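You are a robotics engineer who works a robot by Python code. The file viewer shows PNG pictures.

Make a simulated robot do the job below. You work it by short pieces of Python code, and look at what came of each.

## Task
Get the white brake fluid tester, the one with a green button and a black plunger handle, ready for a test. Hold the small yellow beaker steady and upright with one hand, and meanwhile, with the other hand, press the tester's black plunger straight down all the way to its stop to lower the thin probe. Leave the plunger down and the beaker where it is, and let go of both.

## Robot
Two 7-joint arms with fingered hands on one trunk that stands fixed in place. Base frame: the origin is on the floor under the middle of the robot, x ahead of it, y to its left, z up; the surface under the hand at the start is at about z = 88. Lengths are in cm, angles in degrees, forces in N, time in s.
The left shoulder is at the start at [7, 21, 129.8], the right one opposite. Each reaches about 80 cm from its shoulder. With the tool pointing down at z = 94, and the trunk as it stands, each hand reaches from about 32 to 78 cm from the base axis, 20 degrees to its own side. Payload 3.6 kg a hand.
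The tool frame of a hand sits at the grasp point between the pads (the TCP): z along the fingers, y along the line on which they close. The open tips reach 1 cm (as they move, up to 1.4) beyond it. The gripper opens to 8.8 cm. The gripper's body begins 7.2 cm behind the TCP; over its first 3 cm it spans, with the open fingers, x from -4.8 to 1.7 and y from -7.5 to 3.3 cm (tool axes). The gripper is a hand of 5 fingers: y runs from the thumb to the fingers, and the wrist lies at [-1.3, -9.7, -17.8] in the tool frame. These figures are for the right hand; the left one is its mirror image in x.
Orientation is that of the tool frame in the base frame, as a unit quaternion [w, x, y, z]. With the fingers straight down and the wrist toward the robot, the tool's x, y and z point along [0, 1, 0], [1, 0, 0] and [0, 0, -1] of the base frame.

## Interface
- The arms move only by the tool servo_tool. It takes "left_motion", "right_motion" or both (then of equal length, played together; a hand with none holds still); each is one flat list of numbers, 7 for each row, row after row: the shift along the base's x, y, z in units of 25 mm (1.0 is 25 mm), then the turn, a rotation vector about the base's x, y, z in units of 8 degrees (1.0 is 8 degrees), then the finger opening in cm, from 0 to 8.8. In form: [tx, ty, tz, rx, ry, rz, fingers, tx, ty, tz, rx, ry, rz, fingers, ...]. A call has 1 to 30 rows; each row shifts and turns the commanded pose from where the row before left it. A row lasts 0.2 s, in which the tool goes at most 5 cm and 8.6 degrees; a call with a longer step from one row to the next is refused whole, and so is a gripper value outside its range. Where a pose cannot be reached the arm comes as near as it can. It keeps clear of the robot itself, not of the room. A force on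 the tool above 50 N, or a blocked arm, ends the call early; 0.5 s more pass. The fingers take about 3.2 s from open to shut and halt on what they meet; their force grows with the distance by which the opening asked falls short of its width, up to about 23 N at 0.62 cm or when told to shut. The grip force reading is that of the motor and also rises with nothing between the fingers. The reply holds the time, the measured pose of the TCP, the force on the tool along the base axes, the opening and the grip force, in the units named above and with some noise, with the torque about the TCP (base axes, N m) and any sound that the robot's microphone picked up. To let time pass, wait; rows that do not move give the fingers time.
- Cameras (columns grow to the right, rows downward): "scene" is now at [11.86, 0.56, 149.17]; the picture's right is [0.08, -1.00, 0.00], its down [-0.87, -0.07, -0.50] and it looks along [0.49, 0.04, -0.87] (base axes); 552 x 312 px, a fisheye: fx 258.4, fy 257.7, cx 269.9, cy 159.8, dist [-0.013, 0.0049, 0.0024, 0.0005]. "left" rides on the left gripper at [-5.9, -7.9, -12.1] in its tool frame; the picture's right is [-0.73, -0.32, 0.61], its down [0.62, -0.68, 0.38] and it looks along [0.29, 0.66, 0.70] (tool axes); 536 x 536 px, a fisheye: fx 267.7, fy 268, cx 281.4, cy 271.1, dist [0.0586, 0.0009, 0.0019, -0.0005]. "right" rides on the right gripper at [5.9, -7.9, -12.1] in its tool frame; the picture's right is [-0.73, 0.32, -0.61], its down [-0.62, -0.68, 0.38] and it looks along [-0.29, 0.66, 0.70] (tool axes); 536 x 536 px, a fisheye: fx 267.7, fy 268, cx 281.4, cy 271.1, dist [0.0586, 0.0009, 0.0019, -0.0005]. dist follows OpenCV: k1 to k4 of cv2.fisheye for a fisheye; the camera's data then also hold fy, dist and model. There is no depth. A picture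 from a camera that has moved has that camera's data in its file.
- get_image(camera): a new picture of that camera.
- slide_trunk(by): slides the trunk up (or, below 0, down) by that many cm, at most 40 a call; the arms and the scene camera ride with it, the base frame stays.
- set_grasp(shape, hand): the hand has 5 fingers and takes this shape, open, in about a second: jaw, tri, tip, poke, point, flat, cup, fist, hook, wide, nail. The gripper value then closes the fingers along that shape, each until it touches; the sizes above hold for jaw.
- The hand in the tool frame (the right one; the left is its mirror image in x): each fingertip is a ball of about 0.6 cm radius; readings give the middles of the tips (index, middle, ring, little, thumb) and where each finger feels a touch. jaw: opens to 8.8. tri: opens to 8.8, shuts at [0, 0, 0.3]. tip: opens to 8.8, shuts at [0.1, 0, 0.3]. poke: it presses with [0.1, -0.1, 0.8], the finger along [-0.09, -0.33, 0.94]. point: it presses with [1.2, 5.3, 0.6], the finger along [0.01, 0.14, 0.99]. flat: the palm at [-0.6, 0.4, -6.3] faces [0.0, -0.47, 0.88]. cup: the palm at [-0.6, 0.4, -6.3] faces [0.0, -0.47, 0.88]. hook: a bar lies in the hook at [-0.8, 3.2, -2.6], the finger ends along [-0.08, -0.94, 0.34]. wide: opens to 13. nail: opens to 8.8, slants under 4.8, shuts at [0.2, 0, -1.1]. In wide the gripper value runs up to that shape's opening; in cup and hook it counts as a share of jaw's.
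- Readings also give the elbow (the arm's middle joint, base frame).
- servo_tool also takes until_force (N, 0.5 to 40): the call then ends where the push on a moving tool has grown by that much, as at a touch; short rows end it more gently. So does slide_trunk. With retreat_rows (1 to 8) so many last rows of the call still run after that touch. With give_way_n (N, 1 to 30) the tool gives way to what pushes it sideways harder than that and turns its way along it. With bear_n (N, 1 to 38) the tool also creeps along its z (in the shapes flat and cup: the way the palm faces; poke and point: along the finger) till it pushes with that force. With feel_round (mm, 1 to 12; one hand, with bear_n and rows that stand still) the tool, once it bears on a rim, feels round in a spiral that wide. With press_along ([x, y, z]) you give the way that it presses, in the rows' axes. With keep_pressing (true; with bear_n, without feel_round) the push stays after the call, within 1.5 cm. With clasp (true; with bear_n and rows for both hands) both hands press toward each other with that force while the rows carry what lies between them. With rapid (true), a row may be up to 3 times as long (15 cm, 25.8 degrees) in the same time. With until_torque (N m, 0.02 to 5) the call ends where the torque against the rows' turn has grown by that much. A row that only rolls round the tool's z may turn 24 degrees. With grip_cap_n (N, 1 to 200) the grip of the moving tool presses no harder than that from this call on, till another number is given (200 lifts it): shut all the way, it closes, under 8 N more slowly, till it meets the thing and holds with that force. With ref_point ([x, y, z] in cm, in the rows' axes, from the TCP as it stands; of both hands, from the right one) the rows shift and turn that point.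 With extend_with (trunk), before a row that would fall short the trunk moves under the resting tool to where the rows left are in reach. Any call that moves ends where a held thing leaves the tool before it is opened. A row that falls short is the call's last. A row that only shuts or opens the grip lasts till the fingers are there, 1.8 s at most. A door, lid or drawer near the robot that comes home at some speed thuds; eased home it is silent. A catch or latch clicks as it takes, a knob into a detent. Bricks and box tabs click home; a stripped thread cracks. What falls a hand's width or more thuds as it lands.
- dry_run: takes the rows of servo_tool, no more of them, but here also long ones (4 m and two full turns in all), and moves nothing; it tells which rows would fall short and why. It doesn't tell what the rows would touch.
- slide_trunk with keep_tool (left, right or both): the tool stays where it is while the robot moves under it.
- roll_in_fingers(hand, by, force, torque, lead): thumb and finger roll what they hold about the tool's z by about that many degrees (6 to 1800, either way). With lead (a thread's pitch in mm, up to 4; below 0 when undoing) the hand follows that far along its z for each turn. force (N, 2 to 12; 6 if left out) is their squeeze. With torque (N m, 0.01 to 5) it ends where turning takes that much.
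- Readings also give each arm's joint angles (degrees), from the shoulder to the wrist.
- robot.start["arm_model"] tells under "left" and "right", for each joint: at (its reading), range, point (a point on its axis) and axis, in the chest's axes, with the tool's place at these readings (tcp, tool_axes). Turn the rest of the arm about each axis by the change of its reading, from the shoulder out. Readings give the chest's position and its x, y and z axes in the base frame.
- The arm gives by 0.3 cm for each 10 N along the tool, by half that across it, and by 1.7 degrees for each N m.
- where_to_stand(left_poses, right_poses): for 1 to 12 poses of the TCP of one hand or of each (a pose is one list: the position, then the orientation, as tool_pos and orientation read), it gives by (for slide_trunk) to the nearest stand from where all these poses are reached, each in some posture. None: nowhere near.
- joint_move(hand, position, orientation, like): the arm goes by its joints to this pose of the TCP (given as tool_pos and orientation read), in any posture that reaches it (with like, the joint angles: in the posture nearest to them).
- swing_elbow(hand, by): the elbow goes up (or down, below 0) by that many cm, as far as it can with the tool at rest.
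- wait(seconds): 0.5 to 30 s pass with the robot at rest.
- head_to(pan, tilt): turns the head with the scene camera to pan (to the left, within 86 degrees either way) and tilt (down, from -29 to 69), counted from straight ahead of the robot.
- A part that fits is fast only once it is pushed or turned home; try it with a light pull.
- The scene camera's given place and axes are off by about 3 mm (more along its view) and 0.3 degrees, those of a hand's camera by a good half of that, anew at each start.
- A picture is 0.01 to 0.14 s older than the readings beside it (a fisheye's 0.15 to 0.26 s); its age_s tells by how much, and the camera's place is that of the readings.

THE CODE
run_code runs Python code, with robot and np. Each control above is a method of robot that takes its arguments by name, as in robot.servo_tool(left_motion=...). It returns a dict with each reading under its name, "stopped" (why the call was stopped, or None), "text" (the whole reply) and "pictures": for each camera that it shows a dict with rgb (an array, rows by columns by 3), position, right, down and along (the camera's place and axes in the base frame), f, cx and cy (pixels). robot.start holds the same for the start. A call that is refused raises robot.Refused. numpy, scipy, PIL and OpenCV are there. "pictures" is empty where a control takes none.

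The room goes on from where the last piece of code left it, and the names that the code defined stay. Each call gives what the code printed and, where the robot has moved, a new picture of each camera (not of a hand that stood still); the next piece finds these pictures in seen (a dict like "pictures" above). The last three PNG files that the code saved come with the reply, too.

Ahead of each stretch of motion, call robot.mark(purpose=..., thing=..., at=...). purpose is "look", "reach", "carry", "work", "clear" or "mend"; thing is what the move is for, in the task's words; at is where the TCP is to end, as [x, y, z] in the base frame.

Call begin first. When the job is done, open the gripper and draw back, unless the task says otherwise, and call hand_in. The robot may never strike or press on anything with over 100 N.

Request:
begin()

```text
The code runs in /workdir/runs/start0.
clock: 0.0
left_tool_pos: [42.47, 15.9, 132.3]
left_orientation: [-0.001, 0.706, 0.708, 0.0]
left_wrist_force: [-0.3, 0.3, 0.7]
left_wrist_torque: [0.01, 0.02, 0.02]
left_finger_gap: 8.76
left_grasp_force: 0.0
left_shape: jaw
left_fingertips: [[-0.44, 4.95, 0.18], [0.92, 5.01, 0.31], [2.3, 4.98, -0.07], [3.63, 4.73, -1.6], [-0.04, -4.97, 0.03]]
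left_joint angles: [-11.2, 140.0, 42.0, 124.7, 108.1, -59.3, 66.3]
left_elbow: [13.86, 39.2, 153.74]
right_tool_pos: [41.48, -14.98, 135.82]
right_orientation: [-0.001, 0.707, 0.707, -0.001]
right_wrist_force: [0.3, -0.5, 0.4]
right_wrist_torque: [0.0, 0.0, 0.01]
right_finger_gap: 8.79
right_grasp_force: 0.0
right_shape: jaw
right_fingertips: [[0.52, 4.9, 0.19], [-0.95, 4.99, 0.28], [-2.28, 4.97, -0.02], [-3.58, 4.81, -1.64], [0.02, -4.94, 0.16]]
right_joint angles: [-3.0, 146.1, 37.6, 120.6, -60.1, 57.4, -121.3]
right_elbow: [10.81, -36.64, 155.89]
trunk travel left (down, up): [-83.4, 10.6]
chest position: [0.23, -0.0, 129.78]
chest axes: [[1.0, 0.0004, -0.0016], [-0.0004, 1.0, -0.0001], [0.0016, 0.0001, 1.0]]
head pan, tilt: [4.6, 60.2]
at 0 s; pictures: scene, right, left
```

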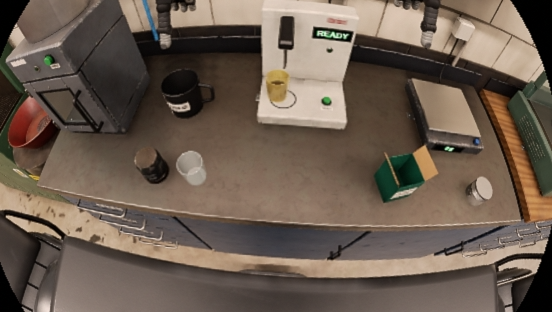

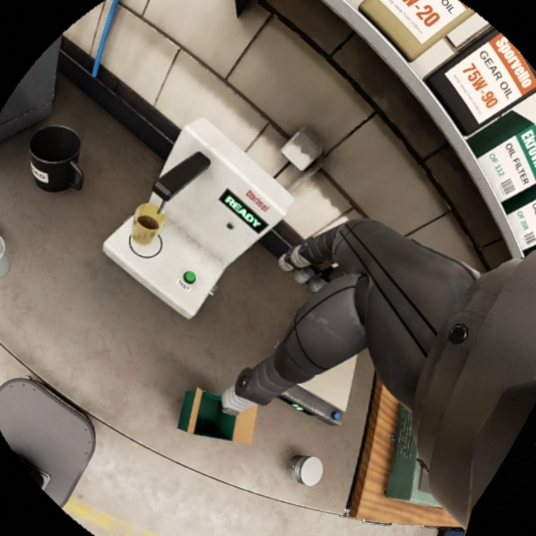

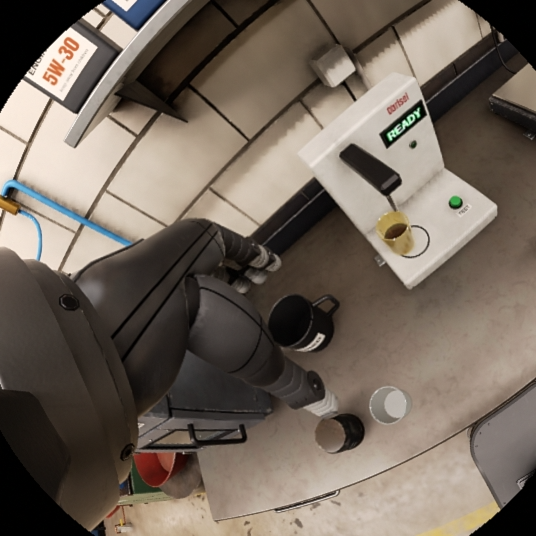

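```python
import cv2, json
from PIL import Image
S=robot.start
print(S.keys())
for k,p in S['pictures'].items():
    print(k,{a:(b if a!='rgb' else b.shape) for a,b in p.items()})
print(S['arm_model'])
def crop(p,box,sc,name):
    im=Image.fromarray(p['rgb'].astype(np.uint8)).crop(box)
    im=im.resize((im.width*sc,im.height*sc),Image.BICUBIC); im.save(name)
P0=S['pictures']
crop(P0['scene'],(230,0,380,140),7,'s.png')
crop(P0['right'],(90,110,310,330),5,'r.png')
crop(P0['left'],(290,70,510,300),5,'l.png')
```

```text
dict_keys(['stopped', 'text', 'clock', 'left_tool_pos', 'left_orientation', 'left_wrist_force', 'left_wrist_torque', 'left_finger_gap', 'left_grasp_force', 'left_shape', 'left_fingertips', 'left_joint angles', 'left_elbow', 'right_tool_pos', 'right_orientation', 'right_wrist_force', 'right_wrist_torque', 'right_finger_gap', 'right_grasp_force', 'right_shape', 'right_fingertips', 'right_joint angles', 'right_elbow', 'trunk travel left (down, up)', 'chest position', 'chest axes', 'head pan, tilt', 'pictures', 'arm_model'])
scene {'position': array([ 11.86,   0.56, 149.17]), 'right': array([ 0.0813, -0.9967,  0.    ]), 'down': array([-0.8657, -0.0706, -0.4956]), 'along': array([ 0.4939,  0.0403, -0.8686]), 'f': 258.4, 'cx': 269.9, 'cy': 159.8, 'fy': 257.7, 'dist': array([-0.013 ,  0.0049,  0.0024,  0.0005]), 'model': 'fisheye', 'age_s': 0.24, 'rgb': (312, 552, 3)}
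right {'position': array([ 33.64,  -9.14, 147.9 ]), 'right': array([ 0.325 , -0.7258,  0.6063]), 'down': array([-0.6819, -0.6241, -0.3814]), 'along': array([ 0.6552, -0.2895, -0.6978]), 'f': 267.7, 'cx': 281.4, 'cy': 271.1, 'fy': 268.0, 'dist': array([ 0.0586,  0.0009,  0.0019, -0.0005]), 'model': 'fisheye', 'age_s': 0.185, 'rgb': (536, 536, 3)}
left {'position': array([ 34.56,  10.  , 144.35]), 'right': array([-0.3232, -0.7253, -0.6079]), 'down': array([-0.6809,  0.6243, -0.383 ]), 'along': array([ 0.6573,  0.2902, -0.6956]), 'f': 267.7, 'cx': 281.4, 'cy': 271.1, 'fy': 268.0, 'dist': array([ 0.0586,  0.0009,  0.0019, -0.0005]), 'model': 'fisheye', 'age_s': 0.223, 'rgb': (536, 536, 3)}
{'left': {'at': [-11.19, 139.99, 42.02, 124.71, 108.07, -59.34, 66.35], 'range': [[-66.0, 170.0], [-23.0, 147.0], [-147.0, 147.0], [2.0, 144.0], [-164.0, 164.0], [-81.0, 81.0], [-172.0, 172.0]], 'point': [[6.79, 14.22, 0.03], [6.79, 21.02, 0.03], [8.14, 26.93, 6.94], [13.67, 39.25, 23.9], [20.81, 32.6, 24.31], [32.36, 17.0, 20.39], [35.68, 17.0, 16.0]], 'axis': [[0.0, -1.0, -0.0001], [0.9813, 0.0, -0.1924], [-0.1474, -0.6429, -0.7516], [0.565, 0.569, -0.5975], [-0.5835, 0.7876, 0.1983], [-0.7299, -0.4014, -0.5533], [-0.6039, -0.0005, 0.797]], 'slides': [False, False, False, False, False, False, False], 'tcp': [42.1, 15.75, 2.63], 'tool_axes': [[-0.0005, 1.0, 0.0003], [1.0, 0.0005, 0.0026], [0.0026, 0.0003, -1.0]]}, 'right': {'at': [-3.04, 146.1, 37.56, 120.65, -60.14, 57.36, -121.34], 'range': [[-66.0, 170.0], [-23.0, 147.0], [-147.0, 147.0], [2.0, 144.0], [-164.0, 164.0], [-81.0, 81.0], [-172.0, 172.0]], 'point': [[6.79, -14.25, 0.02], [6.79, -21.04, 0.02], [7.18, -26.17, 7.65], [10.45, -36.68, 26.32], [18.04, -30.62, 27.3], [31.4, -16.37, 24.02], [34.72, -16.37, 19.64]], 'axis': [[0.0, -1.0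, -0.0001], [-0.9987, 0.0, 0.0514], [0.0426, -0.5578, 0.8289], [-0.5861, 0.6579, 0.4729], [0.6744, 0.7196, -0.1654], [-0.6813, 0.5201, -0.5151], [0.6035, 0.0007, -0.7974]], 'slides': [False, False, False, False, False, False, False], 'tcp': [41.12, -15.09, 6.26], 'tool_axes': [[-0.0004, 1.0, 0.0006], [1.0, 0.0004, 0.0021], [0.0021, 0.0006, -1.0]]}}
at 0 s; pictures: s.png, r.png, l.png
```

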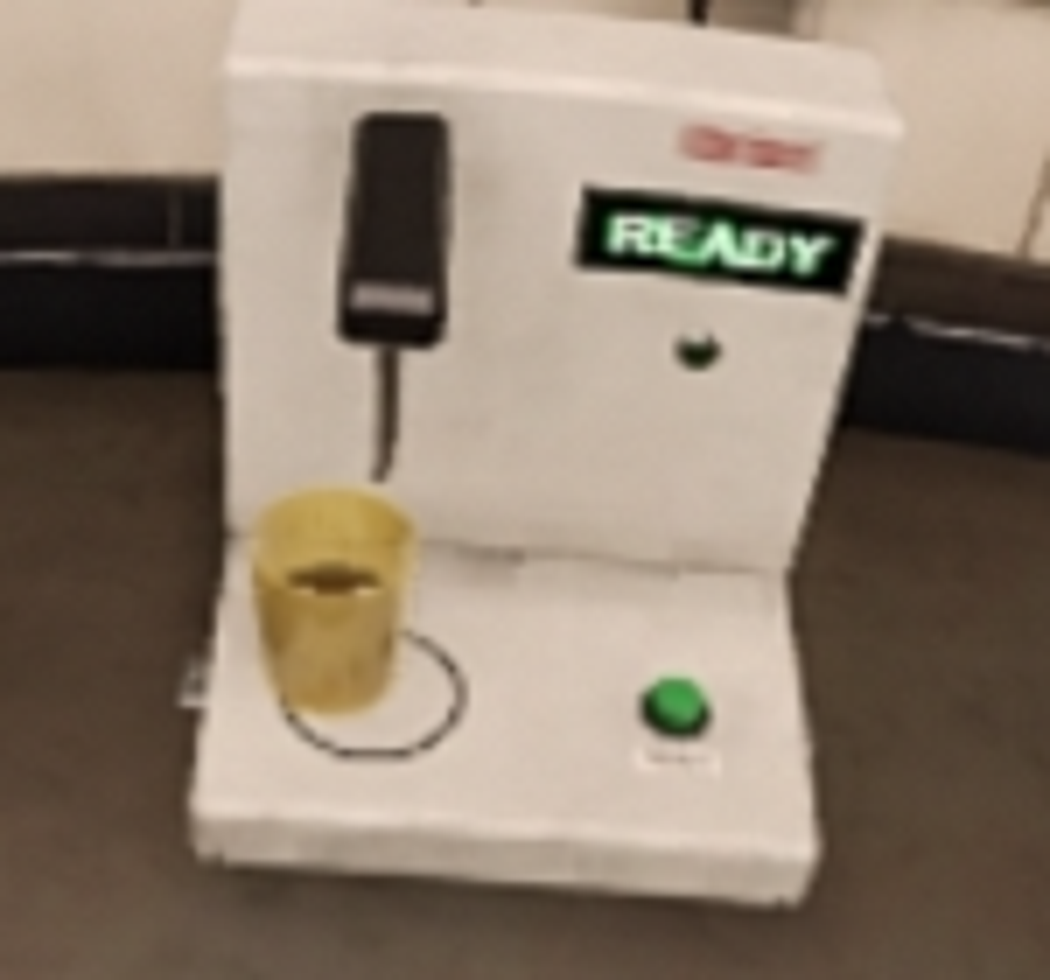

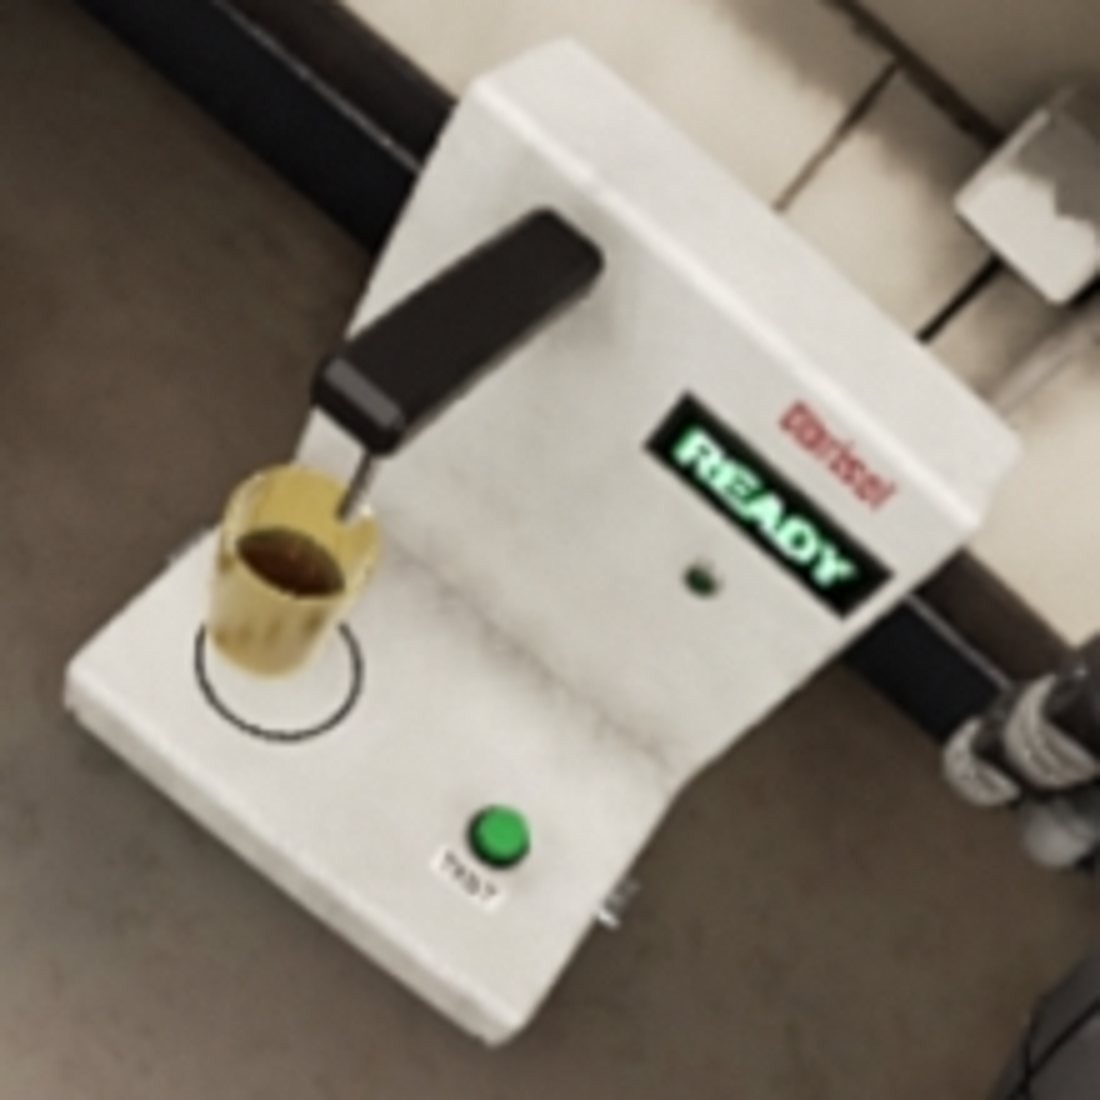

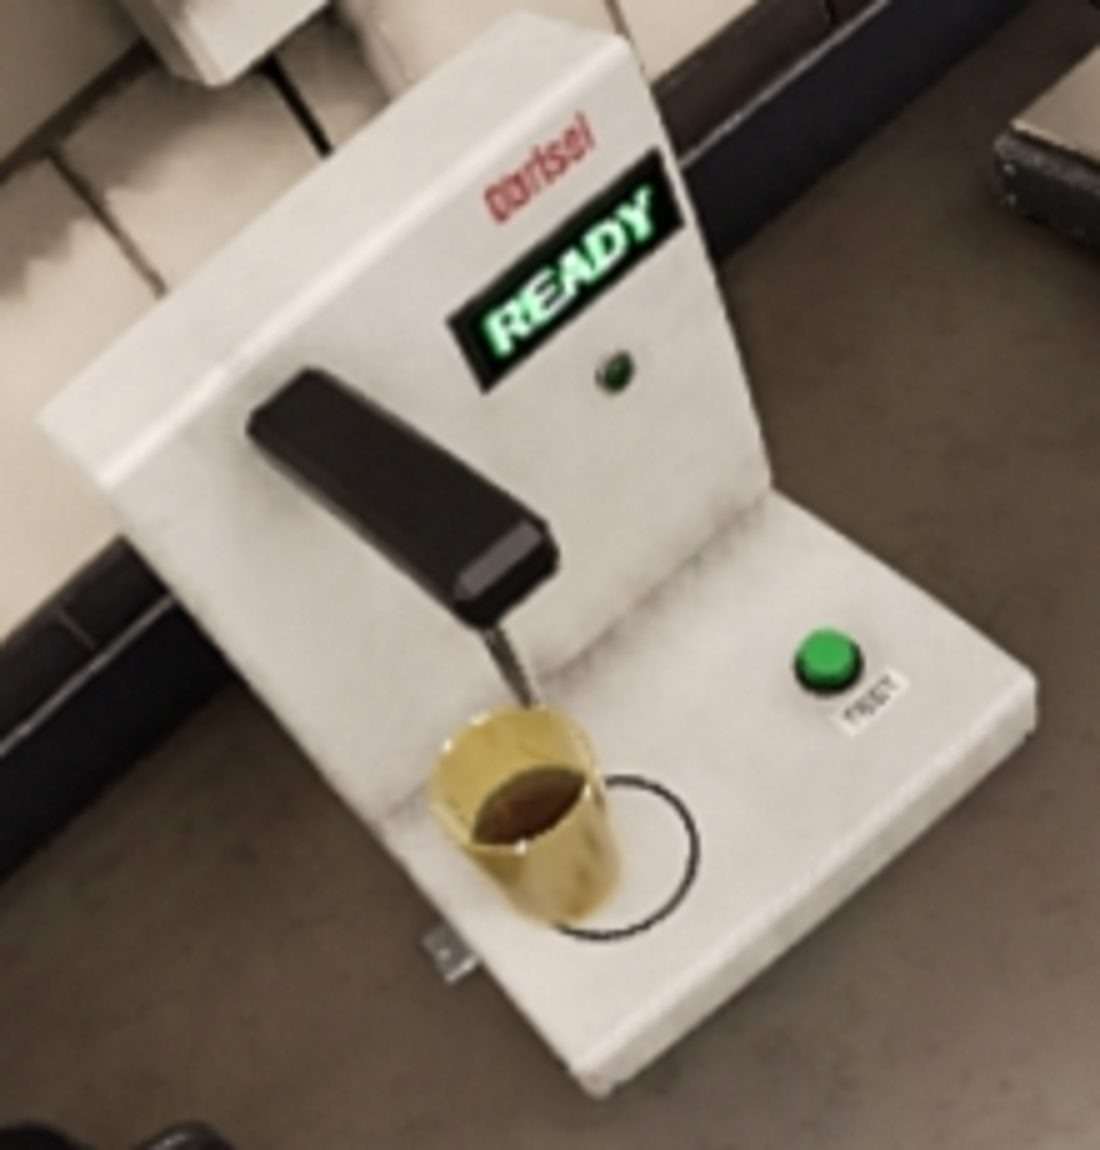

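```python
from scipy.optimize import least_squares
from scipy.spatial.transform import Rotation as Rot
def ray(p,u,v):
    x=(u-p['cx'])/p['f']; y=(v-p['cy'])/p['fy']; td=np.hypot(x,y); k=p['dist']; t=td
    for _ in range(20):
        f=t*(1+k[0]*t**2+k[1]*t**4+k[2]*t**6+k[3]*t**8)-td
        t-=f/(1+3*k[0]*t**2+5*k[1]*t**4+7*k[2]*t**6+9*k[3]*t**8)
    s=np.sin(t)/td if td>1e-9 else 1
    d=x*s*np.array(p['right'])+y*s*np.array(p['down'])+np.cos(t)*np.array(p['along'])
    return np.array(p['position']),d/np.linalg.norm(d)
def proj(p,X):
    X=np.atleast_2d(X)-np.array(p['position'])
    a=X@p['right'];b=X@p['down'];c=X@p['along'];r=np.hypot(a,b)+1e-12;t=np.arctan2(r,c);k=p['dist']
    td=t*(1+k[0]*t**2+k[1]*t**4+k[2]*t**6+k[3]*t**8)
    return np.stack([p['cx']+p['f']*td*a/r,p['cy']+p['fy']*td*b/r],1)
def tri(obs):
    A=np.zeros((3,3));b=np.zeros(3)
    for p,(u,v) in obs:
        o,d=ray(p,u,v);M=np.eye(3)-np.outer(d,d);A+=M;b+=M@o
    X=np.linalg.solve(A,b)
    return X,[np.round(proj(p,X)[0]-np.array(uv),1) for p,uv in obs]
def onz(p,uv,z):
    o,d=ray(p,*uv);return o+d*(z-o[2])/d[2]
def sp(x,y):return (P0['scene'],(230+x/7-.5,y/7-.5))
def rp(x,y):return (P0['right'],(90+x/5-.5,110+y/5-.5))
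def lp(x,y):return (P0['left'],(290+x/5-.5,70+y/5-.5))
F={'button':[sp(678,700),rp(500,832),lp(828,655)],
'lamp':[sp(697,350),rp(702,580),lp(616,372)],
'ring':[sp(373,692),rp(279,668),lp(612,857)],
'probetip':[sp(380,480),rp(342,517),lp(533,707)],
'rimc':[sp(335,540),rp(300,532),lp(517,778)],
'plunger_front_chamfer':[sp(392,297),rp(362,392),lp(497,560)],
'plunger_back':[sp(402,117),rp(577,230),lp(277,390)],
'base_FL':[sp(193,812),rp(68,675),lp(590,1070)],
'base_FR':[sp(818,852),rp(505,1025),lp(1035,685)],
'top_FL':[sp(226,68),rp(475,88),lp(103,480)],
'top_FR':[sp(903,128),rp(975,520),lp(625,42)],
'base_BR':[sp(790,570),rp(680,785),lp(772,487)],
'disp_TL':[sp(585,186),rp(688,392),lp(446,320)],
'disp_BR':[sp(846,297),rp(846,618),lp(686,225)],
'disp_BL':[sp(574,267),rp(643,444),lp(485,394)],
'disp_TR':[sp(866,221),rp(893,574),lp(657,148)],
}
for k,o in F.items():
    X,e=tri(o);print(k,np.round(X,2),e)
```

```text
button [ 64.49 -11.63  94.44] [array([-0.4,  0.5]), array([ 0.4, -0.8]), array([ 0.7, -0.3])]
lamp [ 73.37 -11.21 106.24] [array([-0.1,  0.6]), array([ 0.4, -1.2]), array([ 0.7, -0.2])]
ring [64.71  1.06 93.07] [array([-0. ,  0.8]), array([ 0.2, -1.6]), array([ 0.9, -0.3])]
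probetip [ 64.67   1.27 104.94] [array([-0.2,  0.7]), array([ 0., -1.]), array([ 0.5, -0.7])]
rimc [ 65.54   2.92 100.99] [array([-0.1,  0.6]), array([ 0.1, -0.8]), array([ 0.4, -0.5])]
plunger_front_chamfer [ 60.9    1.17 115.94] [array([-0.4,  0.9]), array([ 0.6, -1.7]), array([ 1.1, -0.5])]
plunger_back [ 73.26   1.15 116.17] [array([0.1, 0.5]), array([ 0.6, -1.6]), array([0.9, 0.5])]
base_FL [57.93  7.75 92.57] [array([0.7, 0.7]), array([-0.2, -1.7]), array([0.4, 0.1])]
base_FR [ 57.51 -16.94  93.59] [array([-1.4,  0.6]), array([ 0.9, -0.4]), array([ 1.2, -0.9])]
top_FL [ 74.28   7.72 117.42] [array([0.1, 0.7]), array([ 0.8, -2.1]), array([1.3, 0.6])]
top_FR [ 73.97 -17.3  117.73] [array([-0.8,  0.5]), array([ 0.8, -0.3]), array([ 0.5, -0.5])]
base_BR [ 73.39 -17.25  94.18] [array([-1. ,  1.3]), array([ 0.6, -1.7]), array([ 1.4, -1.2])]
disp_TL [ 73.82  -5.83 113.31] [array([-0.2,  0.7]), array([ 0.7, -1.5]), array([ 0.9, -0.1])]
disp_BR [ 73.63 -16.74 109.69] [array([-0.3,  0.5]), array([ 0.2, -0.4]), array([ 0.2, -0.6])]
disp_BL [ 73.68  -5.76 109.59] [array([-0.3,  0.5]), array([ 0.4, -0.8]), array([ 0.6, -0.2])]
disp_TR [ 73.46 -16.64 113.51] [array([-0.7,  0.6]), array([ 0.8, -0.7]), array([ 0.7, -0.4])]
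at 0 s; pictures: none, as the robot has not moved
```

```python
def avg(cam,n=6):
    ps=[robot.get_image(camera=cam)['pictures'][cam] for _ in range(n)]
    p=dict(ps[-1]);p['rgb']=np.mean([q['rgb'].astype(float) for q in ps],0);return p
A0={c:avg(c,4) for c in ['scene','right','left']}
for c in A0: print(c,A0[c]['position'],A0[c]['along'])
crop(A0['scene'],(255,55,305,115),18,'s.png')
crop(A0['right'],(120,195,180,265),16,'r.png')
crop(A0['left'],(368,200,438,270),15,'l.png')
```

```text
scene [ 11.86   0.56 149.17] [ 0.4939  0.0403 -0.8686]
right [ 33.64  -9.14 147.9 ] [ 0.6552 -0.2895 -0.6978]
left [ 34.56  10.   144.35] [ 0.6573  0.2902 -0.6956]
at 0 s; pictures: s.png, r.png, l.png
```

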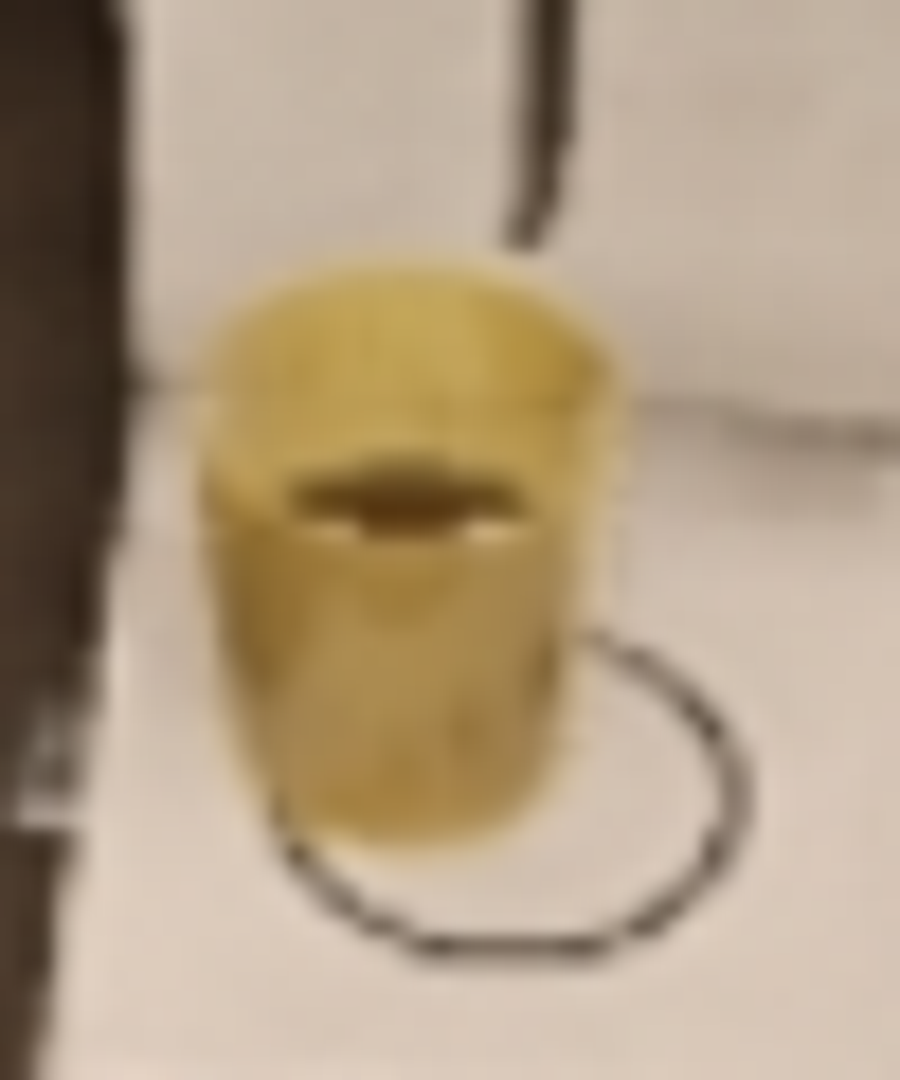

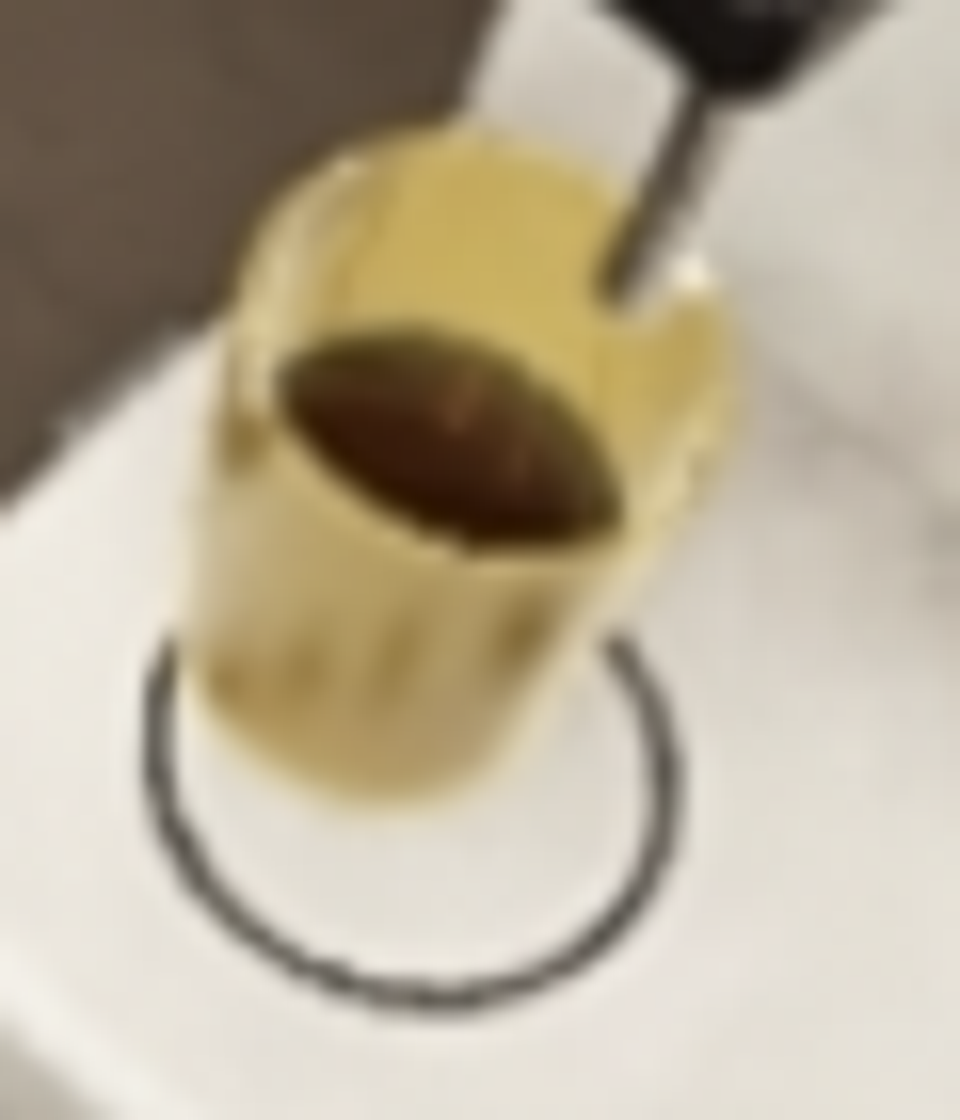

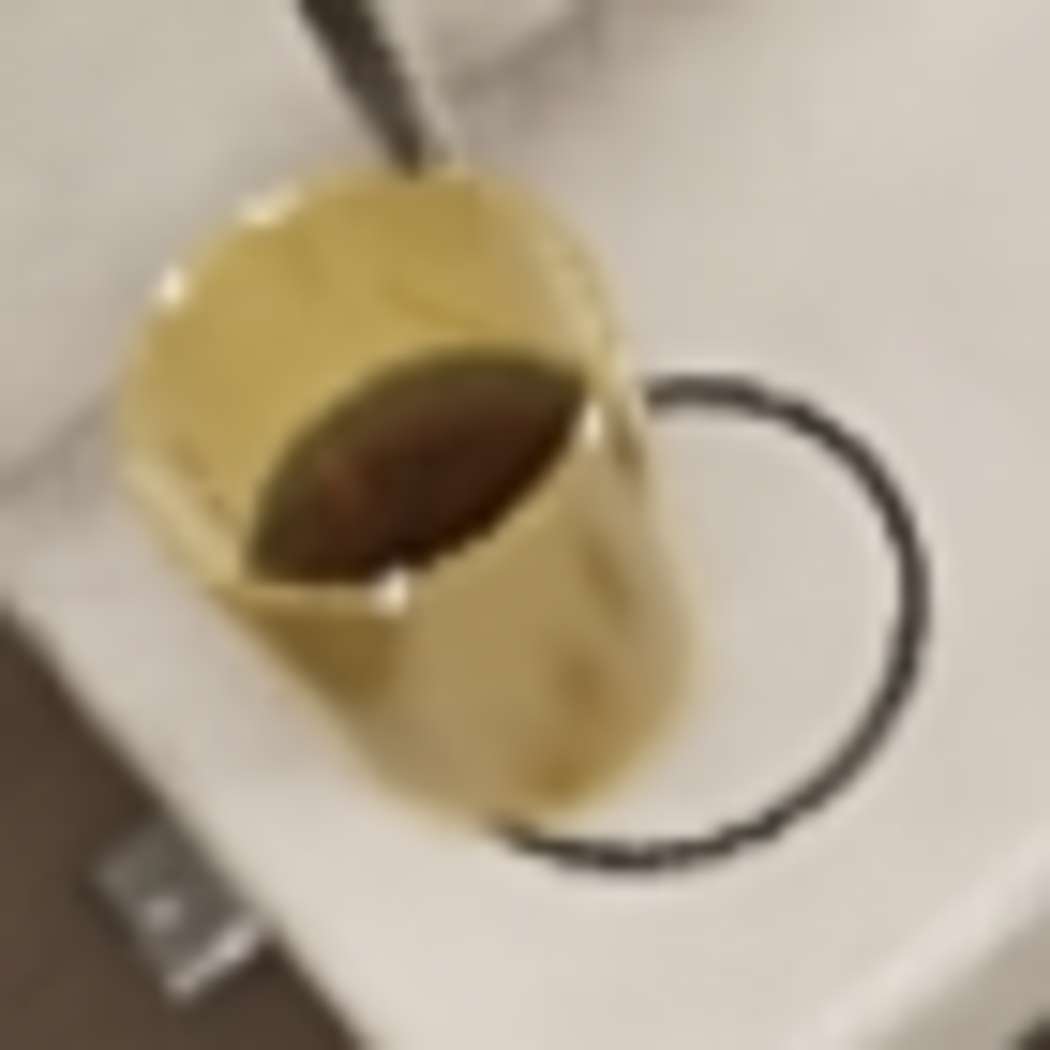

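```python
def mk(p,x0,y0,sc): return lambda L:[(p,(x0+x/sc-.5,y0+y/sc-.5)) for x,y in L]
s_=mk(A0['scene'],255,55,18);r_=mk(A0['right'],120,195,16);l_=mk(A0['left'],368,200,15)
def fitc(obs,x0,z=None):
    def f(q):
        zz=q[2] if z is None else z
        return [np.linalg.norm(onz(p,uv,zz)[:2]-q[:2])-q[3] for p,uv in obs]
    r=least_squares(f,x0);return np.round(r.x,2),np.round(np.std(r.fun),2)
ring=s_([(600,640),(700,720),(738,800),(700,885),(600,945),(510,950),(420,942),(330,895),(285,845)])+r_([(165,650),(155,740),(200,870),(300,962),(440,1000),(570,960),(650,870),(668,780),(622,650)])+l_([(660,395),(720,390),(830,440),(900,530),(915,610),(880,730),(780,820),(640,858),(510,835)])
rim=s_([(400,255),(290,283),(210,360),(195,420),(520,275),(600,335),(632,410),(410,555),(290,525),(540,525)])+r_([(450,122),(330,160),(250,260),(228,340),(560,150),(720,300),(742,380),(690,510),(600,565),(480,570),(350,510),(260,420)])+l_([(400,160),(270,195),(165,280),(115,410),(150,530),(250,605),(390,612),(520,545),(610,420),(612,310),(540,200)])
foot=s_([(410,862),(330,845),(500,845),(560,780),(270,800)])+r_([(380,815),(290,785),(210,720),(470,790),(520,740)])+l_([(500,828),(590,810),(660,750),(700,660),(420,810)])
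print('ring',fitc(ring,[64,1,93,3]));print('rim',fitc(rim,[65,3,101,3]));print('foot',fitc(foot,[65,3,93,3],93.15))
# neighbours
sc=A0['scene'];L=A0['left'];R=A0['right']
print('mug rim',tri([(sc,(180,82)),(L,(290,320))]))
print('white cup rim',tri([(sc,(189.5,162)),(L,(388,405))]))
print('dark can top',tri([(sc,(146,157.5)),(L,(331,434))]))
crop(sc,(0,0,276,240),4,'s.png');crop(sc,(276,0,552,240),4,'s2.png');crop(L,(120,230,536,536),3,'l.png')
```

```text
ring (array([64.74,  1.2 , 93.32,  3.76]), np.float64(0.15))
rim (array([ 65.94,   2.92, 100.65,   3.43]), np.float64(0.19))
foot (array([65.88,  2.87, 92.34,  2.83]), np.float64(0.17))
mug rim (array([64.52523025, 31.70925531, 99.23182766]), [array([-0.7,  0.1]), array([ 0.6, -0.6])])
white cup rim (array([39.86101512, 22.73257546, 95.96237105]), [array([-0.8,  0.1]), array([ 0.7, -0.8])])
dark can top (array([40.06703971, 35.05732721, 96.185075  ]), [array([-0.3,  0. ]), array([ 0.3, -0.3])])
at 0 s; pictures: s.png, s2.png, l.png
```

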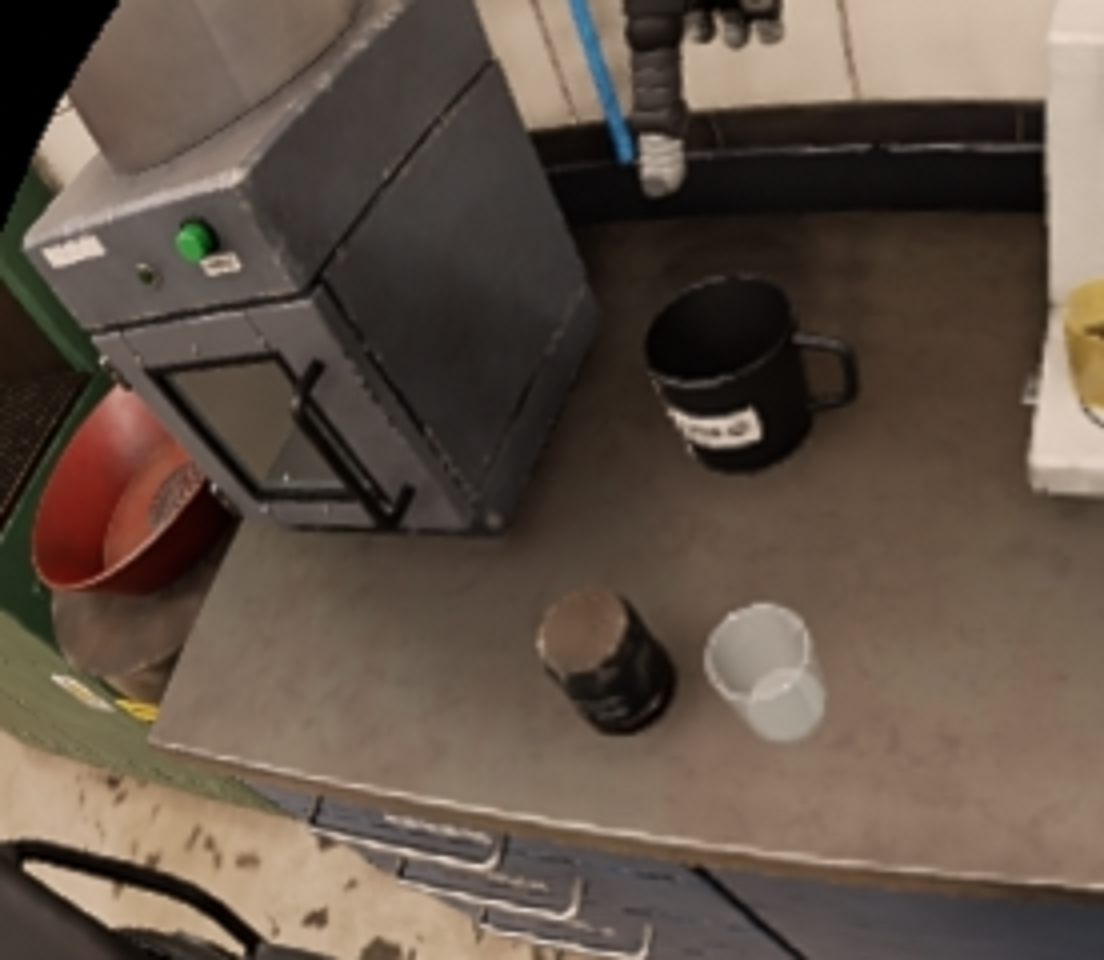

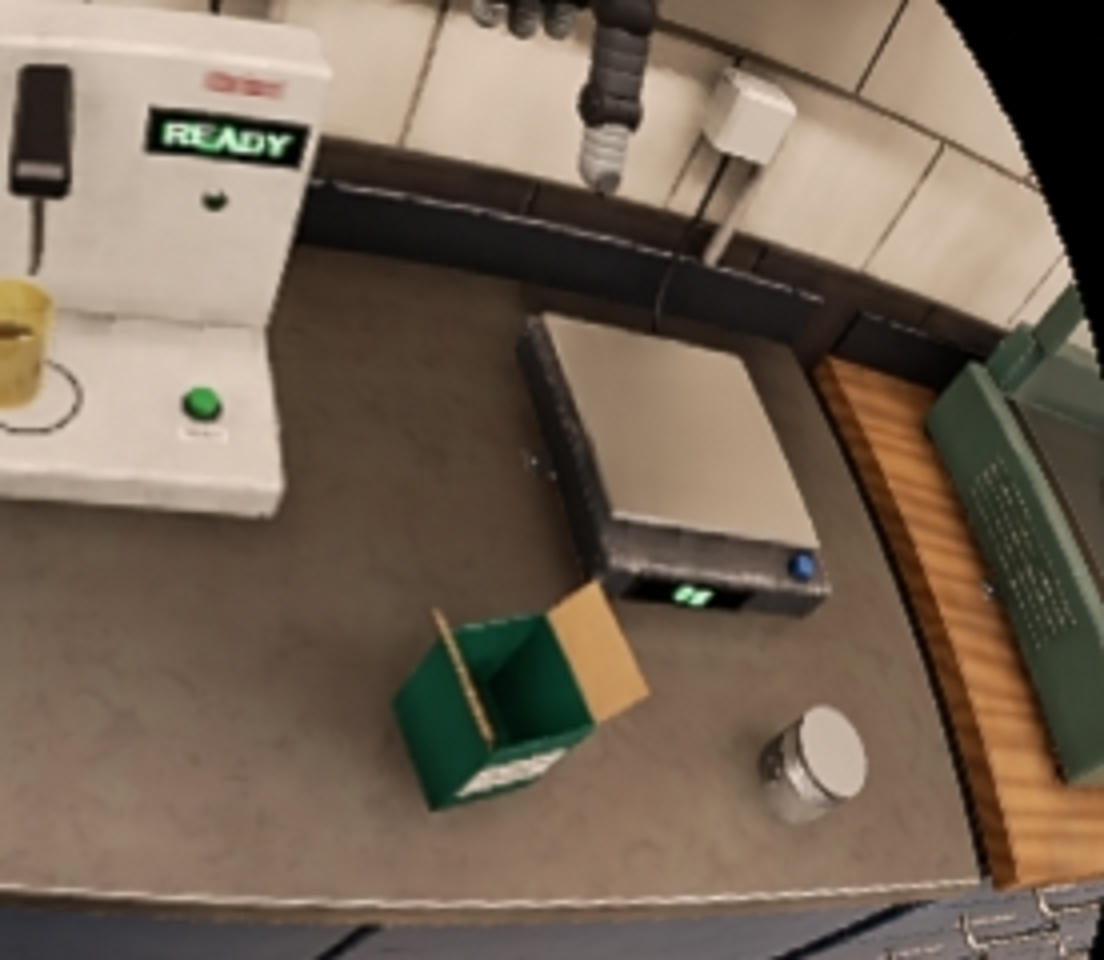

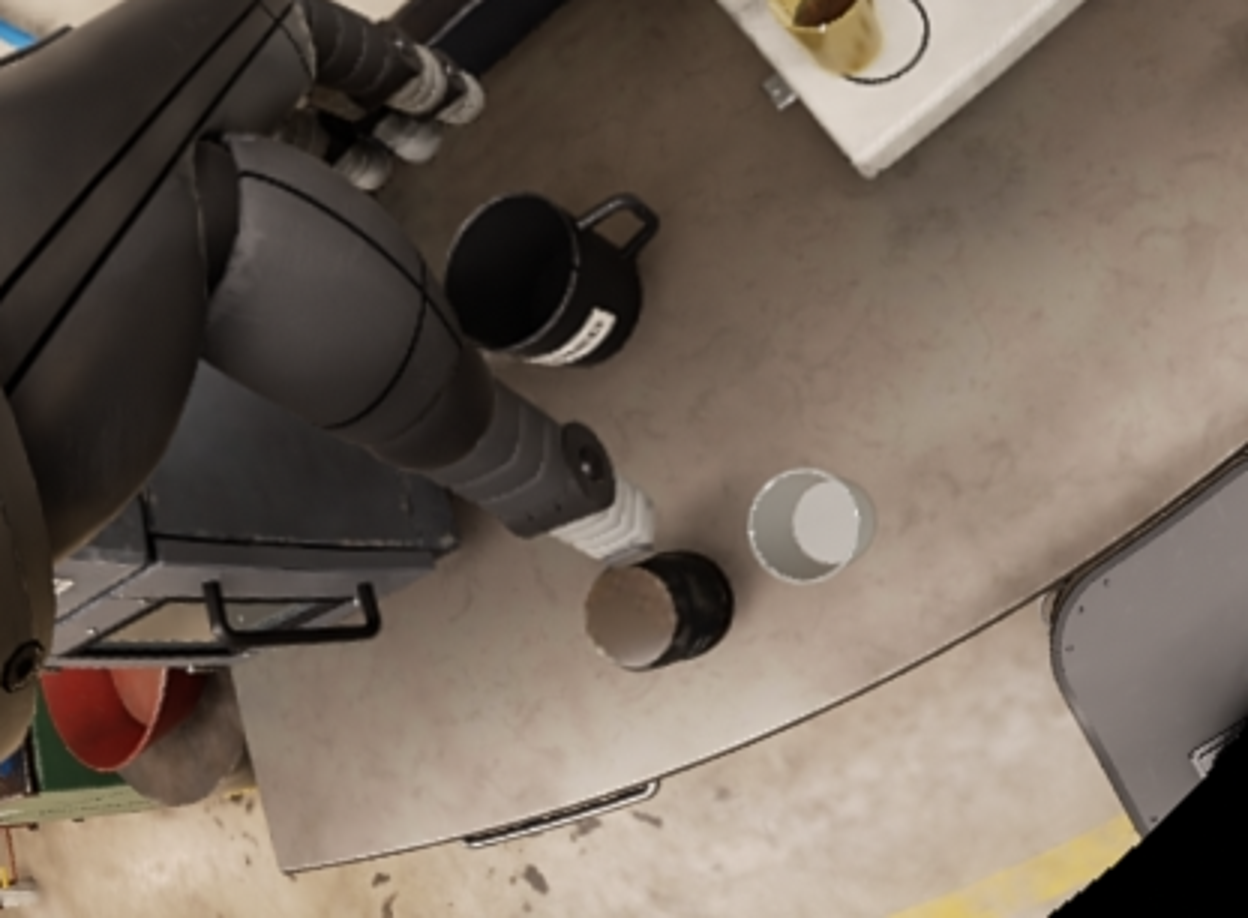

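```python
from scipy.spatial.transform import Slerp
def q2R(q): return Rot.from_quat([q[1],q[2],q[3],q[0]])
def R2q(R): x=R.as_quat(); return [float(x[3]),float(x[0]),float(x[1]),float(x[2])]
print('mug handle',tri([(sc,(848/4-.5,350/4-.5)),(L,(120+632/3-.5,230+200/3-.5))]))
print('box flap',tri([(sc,(276+437/4-.5,610/4-.5)),(R,(199,388))]))
def sideR(yaw,pitch):
    y=np.radians(yaw);p=np.radians(pitch)
    z=np.array([np.cos(y)*np.cos(p),np.sin(y)*np.cos(p),-np.sin(p)]);yy=np.array([-np.sin(y),np.cos(y),0]);x=np.cross(yy,z)
    return Rot.from_matrix(np.stack([x,yy,z],1))
Rdown=Rot.from_matrix(np.array([[0,1,0],[1,0,0],[0,0,-1.]]).T)
RL=sideR(-55,18)
RR=Rot.from_euler('z',35,degrees=True)*Rot.from_euler('y',-15,degrees=True)*Rdown
print('finger dir',RR.apply([-0.09,-0.33,0.94]))
G=np.array([65.8,2.85,98.6])
preL=G-9*RL.apply([0,0,1])
hovR=np.array([64.7,1.2,120.5])-RR.apply([0.1,-0.1,0.8])
print(preL,hovR,'wristL',preL+RL.apply([1.3,-9.7,-17.8]),G+RL.apply([1.3,-9.7,-17.8]),'camL',G+RL.apply([-5.9,-7.9,-12.1]),'camR low',hovR+[0,0,-15]+RR.apply([5.9,-7.9,-12.1]),'wristR low',hovR+[0,0,-15]+RR.apply([-1.3,-9.7,-17.8]))
def ease(n):
    t=np.linspace(0,1,n+1);return 0.5*(3*t**2-2*t**3)+0.5*(0.5-0.5*np.cos(np.pi*t))
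def rows(p0,R0,p1,R1,n,g,ctrl=None,rs=1.0):
    s=ease(n);p0=np.array(p0,float);p1=np.array(p1,float)
    c=(p0+p1)/2 if ctrl is None else np.array(ctrl,float)
    P=[(1-t)**2*p0+2*t*(1-t)*c+t*t*p1 for t in s]
    rv=(R1*R0.inv()).as_rotvec(degrees=True);sr=np.minimum(1,s*rs)
    out=[]
    for i in range(n):
        out+=list((P[i+1]-P[i])/2.5)+list(rv*(sr[i+1]-sr[i])/8)+[g]
    return [float(x) for x in out]
mL=rows(S['left_tool_pos'],q2R(S['left_orientation']),preL,RL,18,8.8,ctrl=[53,16,110])
mR=rows(S['right_tool_pos'],q2R(S['right_orientation']),hovR,RR,18,8.8,ctrl=[58,-4,132])
print(robot.dry_run(left_motion=mL,right_motion=mR)['text'])
m2=rows(preL,RL,G,RL,5,8.8)+[0,0,0,0,0,0,8.8]*5
m2r=[0,0,0,0,0,0,8.8]*5+rows(hovR,RR,hovR+[0,0,-16],RR,5,8.8)
d=robot.dry_run(left_motion=mL+m2,right_motion=mR+m2r);print(d)
print(robot.where_to_stand(left_poses=[list(preL)+R2q(RL),list(G)+R2q(RL)],right_poses=[list(hovR)+R2q(RR),list(hovR+[0,0,-16])+R2q(RR)])['text'])
```

```text
mug handle (array([64.25933182, 21.93826372, 97.39389389]), [array([-0.2,  0.1]), array([ 0.1, -0.2])])
box flap (array([ 43.28688645, -23.81259875, 101.38055189]), [array([0.3, 0.1]), array([-0.2, -0.3])])
finger dir [-0.01019594 -0.11700899 -0.99338056]
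[ 60.89046753   9.86153901 101.38115295] [ 64.66687194   1.05472602 121.29862257] wristL [ 43.00431017  18.49418508 105.64528198] [ 47.91384263  11.48264607 102.86412903] camL [ 53.77384991   6.25189259 107.95033908] camR low [ 52.46662704  -0.28540735 115.94165461] wristR low [ 53.96367592  -8.02673948 120.98155754]
left hand would fall short: row 12, 13, 14, 15, 16, 17 (row 12: joint 1, 7 at its end (1 is at the shoulder); short by 2.7 cm and 7.0 degrees; another posture of the arm reaches the last pose; with extend_with the robot looks for a place from which the rows are in reach)
right hand would fall short: row 11, 12, 13, 14, 15, 17 (row 11: joint 1, 2 at its end (1 is at the shoulder); short by 2.6 cm and 3.0 degrees; another posture of the arm reaches the last pose; with extend_with the robot looks for a place from which the rows are in reach)
left fingertips at the last pose, as now bent (base frame): [[65.0, 12.2, 101.8], [64.9, 12.6, 100.5], [64.5, 13.2, 99.2], [63.2, 14.6, 98.5], [56.8, 6.8, 101.4]]
right fingertips at the last pose, as now bent (base frame): [[68.2, 4.1, 122.5], [69.1, 3.0, 122.4], [69.9, 1.8, 122.7], [70.1, 0.4, 124.2], [60.7, -1.8, 120.0]]
{'stopped': None, 'text': 'left hand would fall short: row 12, 13, 14, 15, 16, 17, 19, 20, 21, 22, 23 (row 12: joint 1, 7 at its end (1 is at the shoulder); short by 2.7 cm and 7.0 degrees; another posture of the arm reaches the last pose; with extend_with the robot looks for a place from which the rows are in reach)\nright hand would fall short: row 11, 12, 13, 14, 15, 17, 26, 27, 28 (row 11: joint 1, 2 at its end (1 is at the shoulder); short by 2.6 cm and 3.0 degrees; another posture of the arm reaches the last pose; with extend_with the robot looks for a place from which the rows are in reach)\nleft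 fingertips at the last pose, as now bent (base frame): [[69.9, 5.2, 99.0], [69.8, 5.5, 97.7], [69.4, 6.1, 96.4], [68.1, 7.6, 95.7], [61.7, -0.3, 98.6]]\nright fingertips at the last pose, as now bent (base frame): [[68.2, 4.1, 106.5], [69.1, 3.0, 106.4], [69.9, 1.8, 106.7], [70.1, 0.4, 108.2], [60.7, -1.8, 104.0]]', 'left hand would fall short': 'row 12, 13, 14, 15, 16, 17, 19, 20, 21, 22, 23 (row 12: joint 1, 7 at its end (1 is at the shoulder); short by 2.7 cm and 7.0 degrees; another posture of the arm reaches the last pose; with extend_with the robot looks for a place from which the rows are in reach)', 'right hand would fall short': 'row 11, 12, 13, 14, 15, 17, 26, 27, 28 (row 11: joint 1, 2 at its end (1 is at the shoulder); short by 2.6 cm and 3.0 degrees; another posture of the arm reaches the last pose; with extend_with the robot looks for a place from which the rows are in reach)', 'left fingertips at the last pose, as now bent (base frame)': [[69.9, 5.2, 99.0], [69.8, 5.5, 97.7], [69.4, 6.1, 96.4], [68.1, 7.6, 95.7], [61.7, -0.3, 98.6]], 'right fingertips at the last pose, as now bent (base frame)': [[68.2, 4.1, 106.5], [69.1, 3.0, 106.4], [69.9, 1.8, 106.7], [70.1, 0.4, 108.2], [60.7, -1.8, 104.0]], 'pictures': {}}
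by: 0.0
at 0 s; pictures: scene
```

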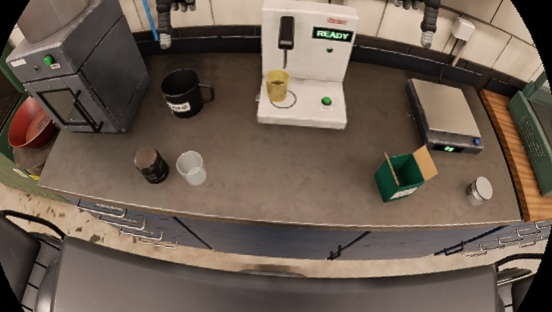

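```python
AM=S['arm_model'];CH=np.array(S['chest position']);CA=np.array(S['chest axes']).T
def rod(a,t):
    K=np.array([[0,-a[2],a[1]],[a[2],0,-a[0]],[-a[1],a[0],0]]);return np.eye(3)+np.sin(t)*K+(1-np.cos(t))*K@K
def fk(h,q):
    m=AM[h];Rm=np.eye(3);t=np.zeros(3);pts=[]
    for i in range(7):
        a=np.array(m['axis'][i]);a=a/np.linalg.norm(a);p=np.array(m['point'][i])
        pts.append(CH+CA@(Rm@p+t))
        Ri=rod(a,np.radians(q[i]-m['at'][i]));t=Rm@(p-Ri@p)+t;Rm=Rm@Ri
    return CH+CA@(Rm@np.array(m['tcp'])+t),Rot.from_matrix(CA@Rm@np.array(m['tool_axes']).T),np.array(pts)
def ik(h,p,Rr,q0,w=0.002):
    rg=np.array(AM[h]['range']);q0=np.clip(q0,rg[:,0]+1,rg[:,1]-1)
    def f(q):
        pp,RR_,_=fk(h,q);return np.r_[pp-p,(RR_*Rr.inv()).as_rotvec()*20,w*(q-q0)]
    r=least_squares(f,q0,bounds=(rg[:,0],rg[:,1]),max_nfev=60);return r.x,np.linalg.norm(r.fun[:6])
rng=np.random.default_rng(0)
for h,p,Rr in [('left',G,RL),('right',hovR+[0,0,-8],RR)]:
    rg=np.array(AM[h]['range']);sol=[]
    for i in range(40):
        q,e=ik(h,p,Rr,rng.uniform(rg[:,0],rg[:,1]))
        if e<0.05: sol.append((fk(h,q)[2][3],q))
    print(h,AM[h]['at'])
    for el,q in sorted(sol,key=lambda s:s[0][2]): print(np.round(el),np.round(q))
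```

```text
left [-11.19, 139.99, 42.02, 124.71, 108.07, -59.34, 66.35]
[ 19.  16. 102.] [ 18. -10.  -6.  79.  15. -24.  56.]
[ 19.  15. 102.] [  18.  -10.   -5.   79. -164.   24. -126.]
[ 19.  15. 102.] [  18.  -10.   -5.   79. -164.   24. -126.]
[ 19.  15. 102.] [  18.  -10.   -5.   79. -164.   24. -126.]
[ 19.  15. 102.] [  18.  -10.   -5.   79. -164.   24. -126.]
[ 19.  15. 102.] [  18.  -10.   -5.   79. -164.   24. -126.]
[ 19.  15. 102.] [  18.  -10.   -5.   79. -164.   24. -126.]
[ 19.  15. 102.] [  18.  -10.   -5.   79. -164.   24. -126.]
[ 19.  14. 102.] [  18.  -13.   -1.   79. -161.   25. -133.]
[ 19.  14. 102.] [  18.  -14.   -1.   79. -161.   25. -134.]
[ 19.  10. 104.] [ 18. -23.  12.  79.  26. -29.  26.]
[ 19.  10. 104.] [  18.  -23.   12.   79. -154.   29. -154.]
[ 19.  10. 104.] [  18.  -23.   12.   79. -154.   29. -154.]
[ 19.  10. 104.] [ 18. -23.  12.  79.  26. -29.  26.]
[ 19.  10. 104.] [ 18. -23.  12.  79.  26. -29.  25.]
[ 23.  26. 104.] [ 27.  13. -38.  79. 164.  24. -58.]
[ 26.  31. 108.] [ 39.  23. -60.  79. 153.  30. -25.]
[ 28.  31. 109.] [ 43.  25. -68.  79. -28. -32. 163.]
[ 29.  32. 111.] [ 49.  26. -77.  79. -29. -35. 172.]
[ 29.  32. 111.] [ 49.  26. -77.  79. -29. -35. 172.]
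[ 31.  32. 114.] [ 56.  27. -89.  79. 151.  38.   2.]
[ 31.  32. 115.] [ 59.  27. -93.  79. 151.  39.   6.]
[ 32.  32. 115.] [  60.   27.  -96.   79.  -29.  -40. -172.]
[ 33.  32. 118.] [  68.   26. -109.   79.  153.   44.   18.]
[ 36.  29. 123.] [  80.   20. -129.   79.  157.   49.   34.]
right [-3.04, 146.1, 37.56, 120.65, -60.14, 57.36, -121.34]
[ 30. -13. 111.] [ 46. -14.  -8.  83.  13. -81. -17.]
[ 30. -13. 111.] [ 46. -14.  -8.  83.  13. -81. -17.]
[ 30. -13. 111.] [ 46. -14.  -8.  83.  13. -81. -17.]
[ 31. -16. 111.] [ 48.  -7. -16.  83.  20. -79. -10.]
[ 32. -18. 112.] [  48.   -5.  -18.   83. -158.   78.  172.]
[ 33. -22. 113.] [ 53.   5. -31.  83.  31. -73.   2.]
[ 34. -25. 115.] [ 58.  11. -41.  83.  38. -68.  10.]
[ 34. -26. 117.] [ 60.  14. -46.  83.  41. -66.  13.]
[ 36. -30. 122.] [ 73.  22. -67.  83.  52. -55.  25.]
[ 36. -31. 125.] [ 80.  24. -78.  83.  56. -49.  30.]
[ 36. -31. 128.] [ 86.  25. -87.  83.  60. -44.  34.]
[ 36. -31. 129.] [  88.   25.  -90.   83. -119.   43. -145.]
[ 36. -31. 131.] [ 94.  24. -99.  83.  64. -37.  40.]
[ 36. -31. 133.] [  97.   23. -105.   83. -114.   34. -138.]
[ 36. -28. 138.] [ 109.   19. -123.   83.   71.  -22.   52.]
[ 36. -28. 139.] [ 112.   17. -128.   83.   72.  -19.   55.]
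[ 35. -27. 141.] [ 115.   15. -132.   83. -108.   16. -122.]
[ 35. -27. 141.] [ 115.   15. -132.   83. -108.   16. -121.]
[ 34. -23. 144.] [ 122.    6. -147.   83.   57.   -5.   87.]
[ 34. -23. 144.] [ 122.    6. -147.   83.   56.   -5.   87.]
[ 34. -23. 144.] [ 122.    6. -147.   83. -123.    5.  -93.]
at 0 s; pictures: none, as the robot has not moved
```

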